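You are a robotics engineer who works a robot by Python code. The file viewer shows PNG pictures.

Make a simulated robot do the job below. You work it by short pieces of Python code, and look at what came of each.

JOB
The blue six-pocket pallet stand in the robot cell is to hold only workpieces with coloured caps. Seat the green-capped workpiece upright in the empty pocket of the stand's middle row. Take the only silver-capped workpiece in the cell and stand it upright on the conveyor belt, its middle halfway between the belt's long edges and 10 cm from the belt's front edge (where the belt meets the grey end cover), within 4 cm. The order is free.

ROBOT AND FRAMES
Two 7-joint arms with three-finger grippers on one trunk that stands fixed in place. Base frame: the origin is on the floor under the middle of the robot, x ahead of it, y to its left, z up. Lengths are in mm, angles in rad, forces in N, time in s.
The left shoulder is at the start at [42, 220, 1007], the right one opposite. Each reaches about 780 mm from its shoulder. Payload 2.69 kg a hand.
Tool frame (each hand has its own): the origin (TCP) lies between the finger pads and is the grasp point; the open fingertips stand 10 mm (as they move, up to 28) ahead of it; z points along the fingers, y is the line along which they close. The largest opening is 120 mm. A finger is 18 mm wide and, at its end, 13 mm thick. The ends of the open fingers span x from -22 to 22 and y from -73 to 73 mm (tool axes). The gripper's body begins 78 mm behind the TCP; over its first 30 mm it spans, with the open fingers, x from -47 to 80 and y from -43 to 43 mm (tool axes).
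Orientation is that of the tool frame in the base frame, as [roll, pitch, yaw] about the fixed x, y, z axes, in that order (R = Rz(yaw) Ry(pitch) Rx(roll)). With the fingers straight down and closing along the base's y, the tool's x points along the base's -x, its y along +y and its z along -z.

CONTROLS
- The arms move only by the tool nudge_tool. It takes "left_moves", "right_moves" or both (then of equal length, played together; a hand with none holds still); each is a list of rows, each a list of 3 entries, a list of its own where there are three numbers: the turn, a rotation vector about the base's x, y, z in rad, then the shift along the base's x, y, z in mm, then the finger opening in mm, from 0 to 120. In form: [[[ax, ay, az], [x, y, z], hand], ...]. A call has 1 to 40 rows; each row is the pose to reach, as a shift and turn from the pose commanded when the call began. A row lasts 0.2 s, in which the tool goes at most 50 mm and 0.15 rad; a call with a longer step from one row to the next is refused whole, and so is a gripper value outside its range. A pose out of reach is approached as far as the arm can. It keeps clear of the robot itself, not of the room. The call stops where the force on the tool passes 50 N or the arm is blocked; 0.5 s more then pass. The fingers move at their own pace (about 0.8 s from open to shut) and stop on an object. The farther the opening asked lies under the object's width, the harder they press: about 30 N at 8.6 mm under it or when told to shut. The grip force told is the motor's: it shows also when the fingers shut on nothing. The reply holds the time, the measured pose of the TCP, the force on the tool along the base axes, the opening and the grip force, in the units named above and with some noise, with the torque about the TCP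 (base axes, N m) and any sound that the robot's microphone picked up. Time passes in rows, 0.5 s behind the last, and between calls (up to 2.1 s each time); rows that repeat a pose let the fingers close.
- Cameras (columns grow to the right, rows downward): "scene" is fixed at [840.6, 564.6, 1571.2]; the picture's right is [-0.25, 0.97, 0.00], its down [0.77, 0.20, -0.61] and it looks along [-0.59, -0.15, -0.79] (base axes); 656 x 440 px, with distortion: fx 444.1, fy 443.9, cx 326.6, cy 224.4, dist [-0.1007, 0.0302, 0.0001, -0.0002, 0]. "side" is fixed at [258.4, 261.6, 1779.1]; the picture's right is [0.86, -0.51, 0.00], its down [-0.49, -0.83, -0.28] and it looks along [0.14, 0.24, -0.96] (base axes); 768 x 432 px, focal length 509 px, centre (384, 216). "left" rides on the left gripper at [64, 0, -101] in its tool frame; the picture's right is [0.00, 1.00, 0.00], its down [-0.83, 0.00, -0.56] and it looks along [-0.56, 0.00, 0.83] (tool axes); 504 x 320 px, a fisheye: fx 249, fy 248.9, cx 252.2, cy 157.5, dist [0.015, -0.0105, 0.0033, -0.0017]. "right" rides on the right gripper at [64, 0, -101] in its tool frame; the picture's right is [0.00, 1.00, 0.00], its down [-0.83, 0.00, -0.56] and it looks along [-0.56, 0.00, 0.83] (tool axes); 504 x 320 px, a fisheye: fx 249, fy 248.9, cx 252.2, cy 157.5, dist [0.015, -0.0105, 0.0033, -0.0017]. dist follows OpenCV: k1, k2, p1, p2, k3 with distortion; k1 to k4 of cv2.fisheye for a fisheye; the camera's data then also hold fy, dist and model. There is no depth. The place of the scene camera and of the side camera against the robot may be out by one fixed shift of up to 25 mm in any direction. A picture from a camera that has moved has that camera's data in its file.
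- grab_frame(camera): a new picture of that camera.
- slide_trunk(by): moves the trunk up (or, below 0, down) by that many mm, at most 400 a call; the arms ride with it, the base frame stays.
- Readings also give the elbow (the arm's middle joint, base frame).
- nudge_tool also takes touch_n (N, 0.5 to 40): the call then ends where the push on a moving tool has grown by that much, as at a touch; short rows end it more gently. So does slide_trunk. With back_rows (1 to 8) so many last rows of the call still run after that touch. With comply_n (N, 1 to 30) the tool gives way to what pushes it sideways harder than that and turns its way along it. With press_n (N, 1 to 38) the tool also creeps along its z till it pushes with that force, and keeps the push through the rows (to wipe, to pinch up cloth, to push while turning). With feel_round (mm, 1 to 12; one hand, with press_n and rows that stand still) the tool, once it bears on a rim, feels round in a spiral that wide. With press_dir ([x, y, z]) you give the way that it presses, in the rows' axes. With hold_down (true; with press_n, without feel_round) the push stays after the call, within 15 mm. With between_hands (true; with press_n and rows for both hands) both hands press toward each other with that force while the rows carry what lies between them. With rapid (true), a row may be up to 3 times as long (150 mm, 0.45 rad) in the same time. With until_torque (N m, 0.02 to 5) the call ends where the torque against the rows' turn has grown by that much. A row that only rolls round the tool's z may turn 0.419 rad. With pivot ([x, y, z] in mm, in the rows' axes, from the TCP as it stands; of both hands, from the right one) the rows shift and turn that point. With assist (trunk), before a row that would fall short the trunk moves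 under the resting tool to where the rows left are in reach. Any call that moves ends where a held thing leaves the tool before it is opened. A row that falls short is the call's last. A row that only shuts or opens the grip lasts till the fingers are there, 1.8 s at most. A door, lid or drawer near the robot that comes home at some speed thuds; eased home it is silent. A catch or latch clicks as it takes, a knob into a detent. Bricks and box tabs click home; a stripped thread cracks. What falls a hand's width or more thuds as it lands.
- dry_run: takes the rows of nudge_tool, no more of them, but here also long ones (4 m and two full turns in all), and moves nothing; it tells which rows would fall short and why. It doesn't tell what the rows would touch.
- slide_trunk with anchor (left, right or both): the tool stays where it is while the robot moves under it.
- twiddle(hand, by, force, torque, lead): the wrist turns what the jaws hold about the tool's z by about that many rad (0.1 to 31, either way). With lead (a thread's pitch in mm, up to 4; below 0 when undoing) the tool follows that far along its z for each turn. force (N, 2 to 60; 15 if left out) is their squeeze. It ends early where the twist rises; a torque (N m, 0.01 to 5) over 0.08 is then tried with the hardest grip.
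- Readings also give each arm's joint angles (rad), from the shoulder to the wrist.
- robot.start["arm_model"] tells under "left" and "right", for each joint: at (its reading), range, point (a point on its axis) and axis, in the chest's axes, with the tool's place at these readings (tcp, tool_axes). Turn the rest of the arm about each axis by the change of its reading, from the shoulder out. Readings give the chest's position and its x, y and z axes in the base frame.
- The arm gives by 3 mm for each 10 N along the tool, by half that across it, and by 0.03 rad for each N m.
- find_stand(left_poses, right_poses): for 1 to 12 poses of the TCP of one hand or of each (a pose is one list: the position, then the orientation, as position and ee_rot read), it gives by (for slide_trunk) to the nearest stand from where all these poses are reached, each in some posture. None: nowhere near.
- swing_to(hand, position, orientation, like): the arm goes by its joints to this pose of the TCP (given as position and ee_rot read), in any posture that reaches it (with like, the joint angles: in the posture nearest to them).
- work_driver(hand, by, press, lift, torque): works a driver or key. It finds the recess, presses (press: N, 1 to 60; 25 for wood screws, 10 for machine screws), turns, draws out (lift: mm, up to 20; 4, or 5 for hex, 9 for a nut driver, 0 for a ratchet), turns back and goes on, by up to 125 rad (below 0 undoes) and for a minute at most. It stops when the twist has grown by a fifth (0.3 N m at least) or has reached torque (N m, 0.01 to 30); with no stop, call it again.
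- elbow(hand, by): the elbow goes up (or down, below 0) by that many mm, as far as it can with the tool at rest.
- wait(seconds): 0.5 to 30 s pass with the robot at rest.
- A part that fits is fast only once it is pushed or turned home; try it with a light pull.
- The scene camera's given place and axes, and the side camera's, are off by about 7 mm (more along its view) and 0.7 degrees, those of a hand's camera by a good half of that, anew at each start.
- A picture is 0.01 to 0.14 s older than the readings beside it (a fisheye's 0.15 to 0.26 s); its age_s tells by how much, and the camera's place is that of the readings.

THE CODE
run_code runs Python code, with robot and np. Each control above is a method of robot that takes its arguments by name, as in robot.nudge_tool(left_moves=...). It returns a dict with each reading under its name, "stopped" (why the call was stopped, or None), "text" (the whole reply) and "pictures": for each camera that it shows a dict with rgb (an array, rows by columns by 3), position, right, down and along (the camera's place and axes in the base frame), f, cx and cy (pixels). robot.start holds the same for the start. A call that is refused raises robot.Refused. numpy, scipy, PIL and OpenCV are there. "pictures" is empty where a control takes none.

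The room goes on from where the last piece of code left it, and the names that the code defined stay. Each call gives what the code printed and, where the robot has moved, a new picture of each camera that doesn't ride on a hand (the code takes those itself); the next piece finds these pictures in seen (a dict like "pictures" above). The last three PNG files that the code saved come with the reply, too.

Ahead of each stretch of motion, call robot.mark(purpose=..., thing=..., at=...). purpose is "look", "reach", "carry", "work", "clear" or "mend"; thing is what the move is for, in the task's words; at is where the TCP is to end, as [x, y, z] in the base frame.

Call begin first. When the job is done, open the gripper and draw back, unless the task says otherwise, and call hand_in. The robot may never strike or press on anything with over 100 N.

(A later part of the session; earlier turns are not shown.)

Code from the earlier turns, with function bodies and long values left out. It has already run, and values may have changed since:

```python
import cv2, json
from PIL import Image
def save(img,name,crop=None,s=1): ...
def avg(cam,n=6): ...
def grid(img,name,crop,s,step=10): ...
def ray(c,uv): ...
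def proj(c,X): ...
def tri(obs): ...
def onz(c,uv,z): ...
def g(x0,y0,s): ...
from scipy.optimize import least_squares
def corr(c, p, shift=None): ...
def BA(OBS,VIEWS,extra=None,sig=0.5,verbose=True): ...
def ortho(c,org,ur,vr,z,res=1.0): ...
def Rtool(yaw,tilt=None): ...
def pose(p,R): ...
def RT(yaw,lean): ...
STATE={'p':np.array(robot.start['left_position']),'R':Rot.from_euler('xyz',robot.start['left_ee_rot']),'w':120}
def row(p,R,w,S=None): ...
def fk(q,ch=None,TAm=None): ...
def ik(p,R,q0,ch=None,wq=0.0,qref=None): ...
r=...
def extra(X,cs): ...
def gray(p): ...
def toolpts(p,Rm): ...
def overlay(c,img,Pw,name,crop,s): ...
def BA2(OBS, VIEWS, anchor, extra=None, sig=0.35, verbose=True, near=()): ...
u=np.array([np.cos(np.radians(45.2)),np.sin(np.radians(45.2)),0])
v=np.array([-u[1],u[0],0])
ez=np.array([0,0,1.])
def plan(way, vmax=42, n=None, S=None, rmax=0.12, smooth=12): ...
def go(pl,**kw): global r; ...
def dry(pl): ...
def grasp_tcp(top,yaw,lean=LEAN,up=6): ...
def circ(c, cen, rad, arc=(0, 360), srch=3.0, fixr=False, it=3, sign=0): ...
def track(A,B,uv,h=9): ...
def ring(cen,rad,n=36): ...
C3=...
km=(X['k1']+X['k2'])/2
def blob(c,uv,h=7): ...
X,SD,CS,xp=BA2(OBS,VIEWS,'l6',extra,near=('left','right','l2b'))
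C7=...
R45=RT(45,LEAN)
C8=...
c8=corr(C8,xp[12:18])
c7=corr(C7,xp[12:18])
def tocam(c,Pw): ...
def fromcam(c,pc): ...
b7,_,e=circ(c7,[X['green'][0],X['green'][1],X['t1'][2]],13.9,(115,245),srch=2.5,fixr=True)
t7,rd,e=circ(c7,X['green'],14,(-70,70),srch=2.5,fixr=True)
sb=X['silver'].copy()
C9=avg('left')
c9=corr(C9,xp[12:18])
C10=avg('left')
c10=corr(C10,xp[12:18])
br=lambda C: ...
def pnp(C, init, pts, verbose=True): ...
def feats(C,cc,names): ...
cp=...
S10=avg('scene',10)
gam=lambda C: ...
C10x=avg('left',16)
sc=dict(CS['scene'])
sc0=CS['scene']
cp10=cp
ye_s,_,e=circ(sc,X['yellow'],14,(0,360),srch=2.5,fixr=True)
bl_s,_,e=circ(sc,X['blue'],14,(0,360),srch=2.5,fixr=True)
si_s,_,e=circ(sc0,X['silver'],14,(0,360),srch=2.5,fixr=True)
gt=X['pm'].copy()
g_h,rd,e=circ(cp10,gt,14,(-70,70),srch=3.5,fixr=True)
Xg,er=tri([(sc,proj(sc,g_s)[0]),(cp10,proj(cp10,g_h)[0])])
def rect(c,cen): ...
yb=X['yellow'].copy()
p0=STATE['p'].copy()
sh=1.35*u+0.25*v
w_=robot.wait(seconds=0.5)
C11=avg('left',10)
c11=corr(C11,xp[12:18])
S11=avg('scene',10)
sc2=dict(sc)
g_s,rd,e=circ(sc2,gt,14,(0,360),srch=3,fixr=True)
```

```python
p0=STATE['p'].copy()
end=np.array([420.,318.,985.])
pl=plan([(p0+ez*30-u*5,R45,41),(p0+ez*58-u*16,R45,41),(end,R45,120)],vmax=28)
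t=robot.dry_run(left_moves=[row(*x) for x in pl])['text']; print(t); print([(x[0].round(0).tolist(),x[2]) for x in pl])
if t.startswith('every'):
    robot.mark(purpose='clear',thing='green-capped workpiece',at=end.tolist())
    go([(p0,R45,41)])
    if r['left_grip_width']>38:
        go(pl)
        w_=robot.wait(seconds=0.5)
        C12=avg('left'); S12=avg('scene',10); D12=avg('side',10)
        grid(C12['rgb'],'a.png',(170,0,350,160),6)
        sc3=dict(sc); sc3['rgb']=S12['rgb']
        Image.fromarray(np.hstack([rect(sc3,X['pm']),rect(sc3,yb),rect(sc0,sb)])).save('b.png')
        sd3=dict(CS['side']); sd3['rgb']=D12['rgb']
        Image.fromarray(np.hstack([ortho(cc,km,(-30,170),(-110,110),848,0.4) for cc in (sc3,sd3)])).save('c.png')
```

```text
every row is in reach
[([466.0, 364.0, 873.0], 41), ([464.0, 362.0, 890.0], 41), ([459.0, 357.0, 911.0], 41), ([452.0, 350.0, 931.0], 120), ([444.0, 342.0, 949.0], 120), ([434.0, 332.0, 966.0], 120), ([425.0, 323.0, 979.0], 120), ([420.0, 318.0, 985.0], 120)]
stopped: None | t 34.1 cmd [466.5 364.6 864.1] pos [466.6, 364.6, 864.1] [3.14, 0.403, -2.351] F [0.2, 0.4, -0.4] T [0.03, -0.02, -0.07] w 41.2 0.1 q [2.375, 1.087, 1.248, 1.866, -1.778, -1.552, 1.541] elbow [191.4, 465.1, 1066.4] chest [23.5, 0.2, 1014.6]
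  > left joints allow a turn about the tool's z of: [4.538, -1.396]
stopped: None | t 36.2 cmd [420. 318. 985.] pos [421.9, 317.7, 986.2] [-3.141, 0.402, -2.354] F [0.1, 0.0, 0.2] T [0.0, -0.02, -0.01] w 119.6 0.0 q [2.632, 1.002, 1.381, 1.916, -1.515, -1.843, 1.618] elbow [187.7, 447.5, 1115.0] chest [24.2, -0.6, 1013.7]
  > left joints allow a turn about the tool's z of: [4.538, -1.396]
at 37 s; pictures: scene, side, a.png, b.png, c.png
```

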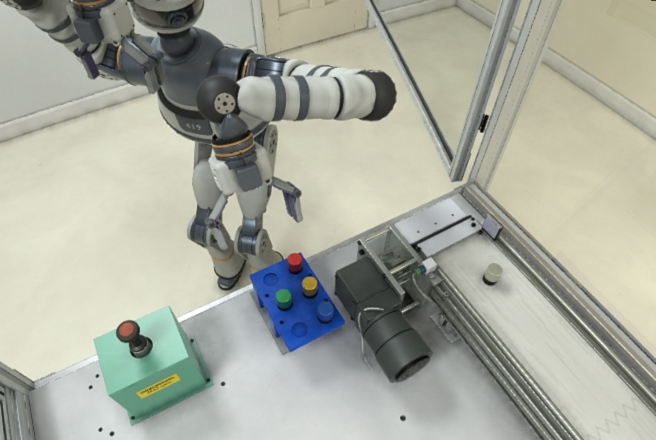

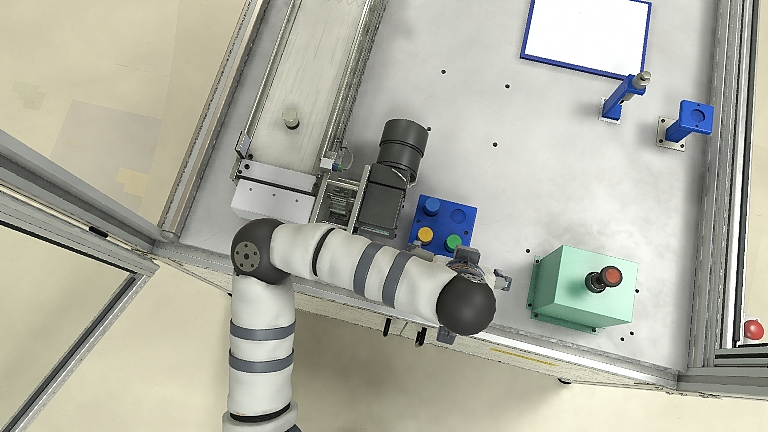

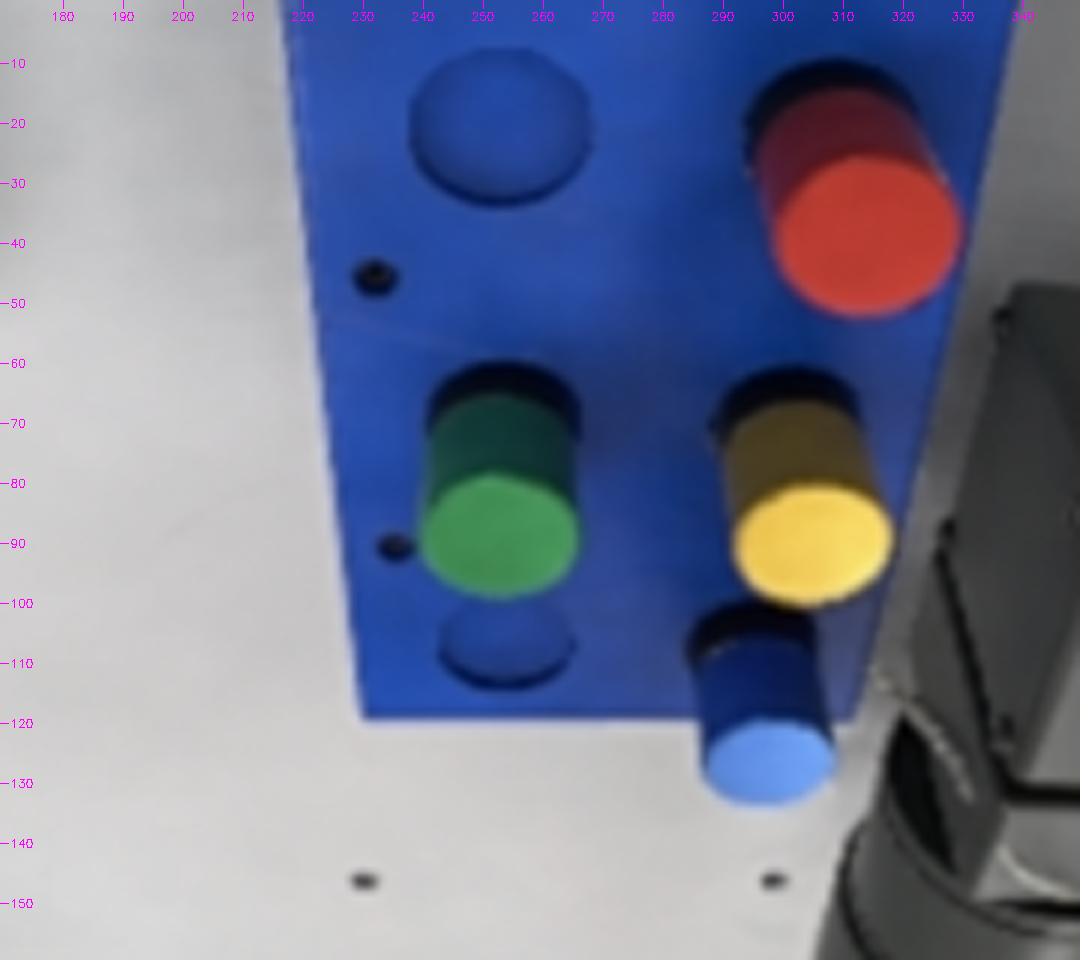

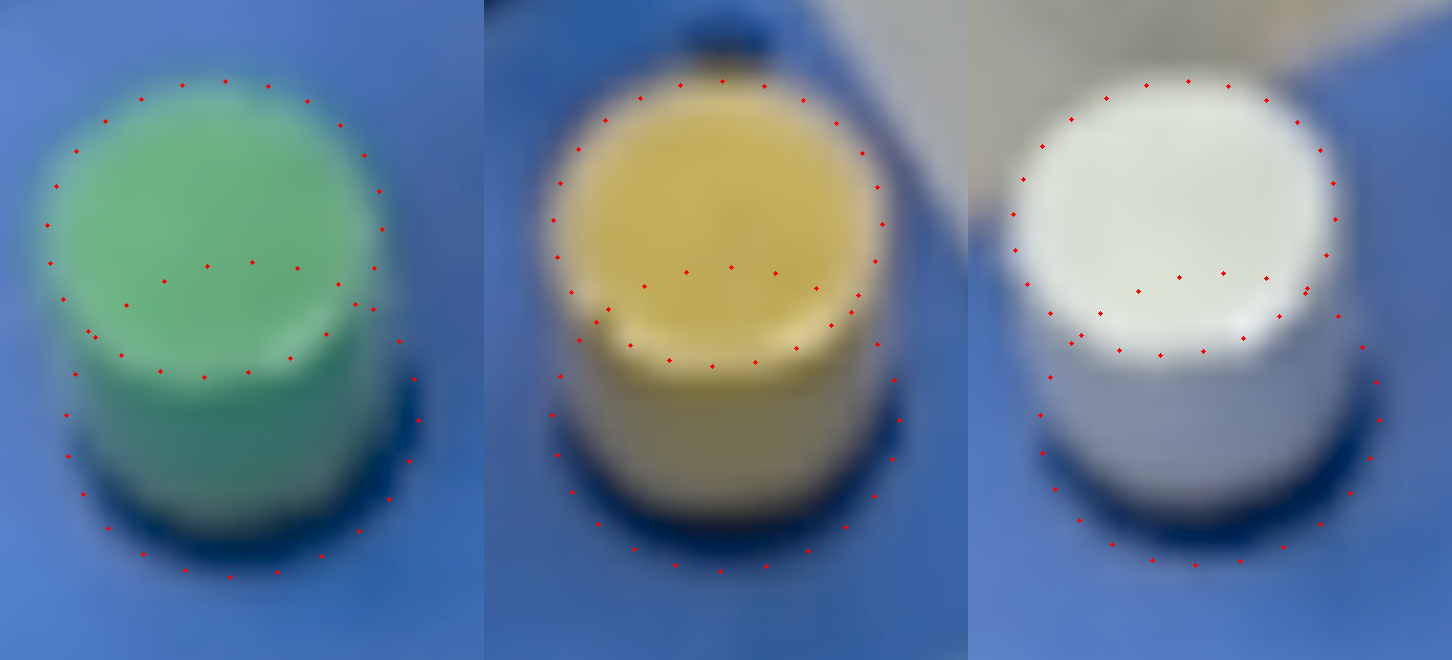

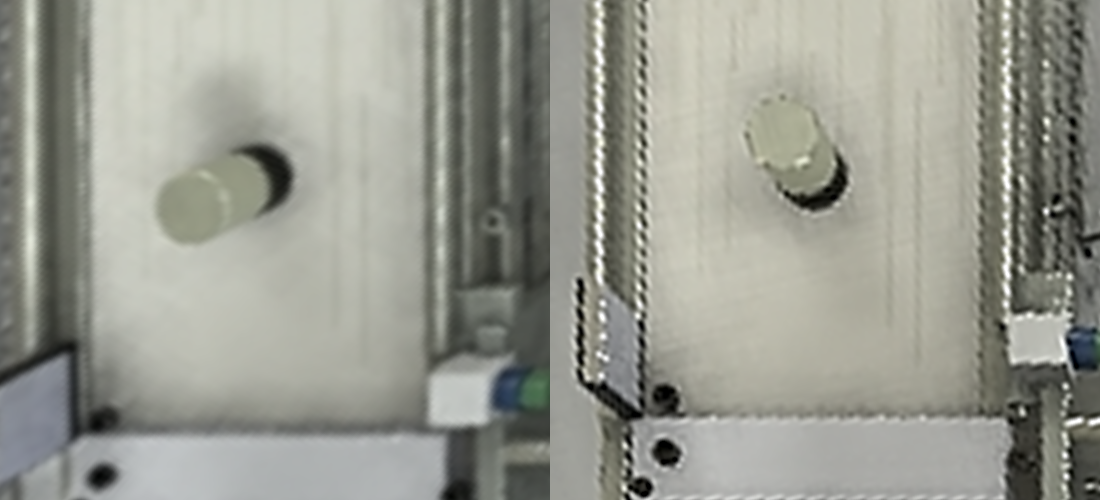

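Request:
hand_in()

```text
Handed in.
```

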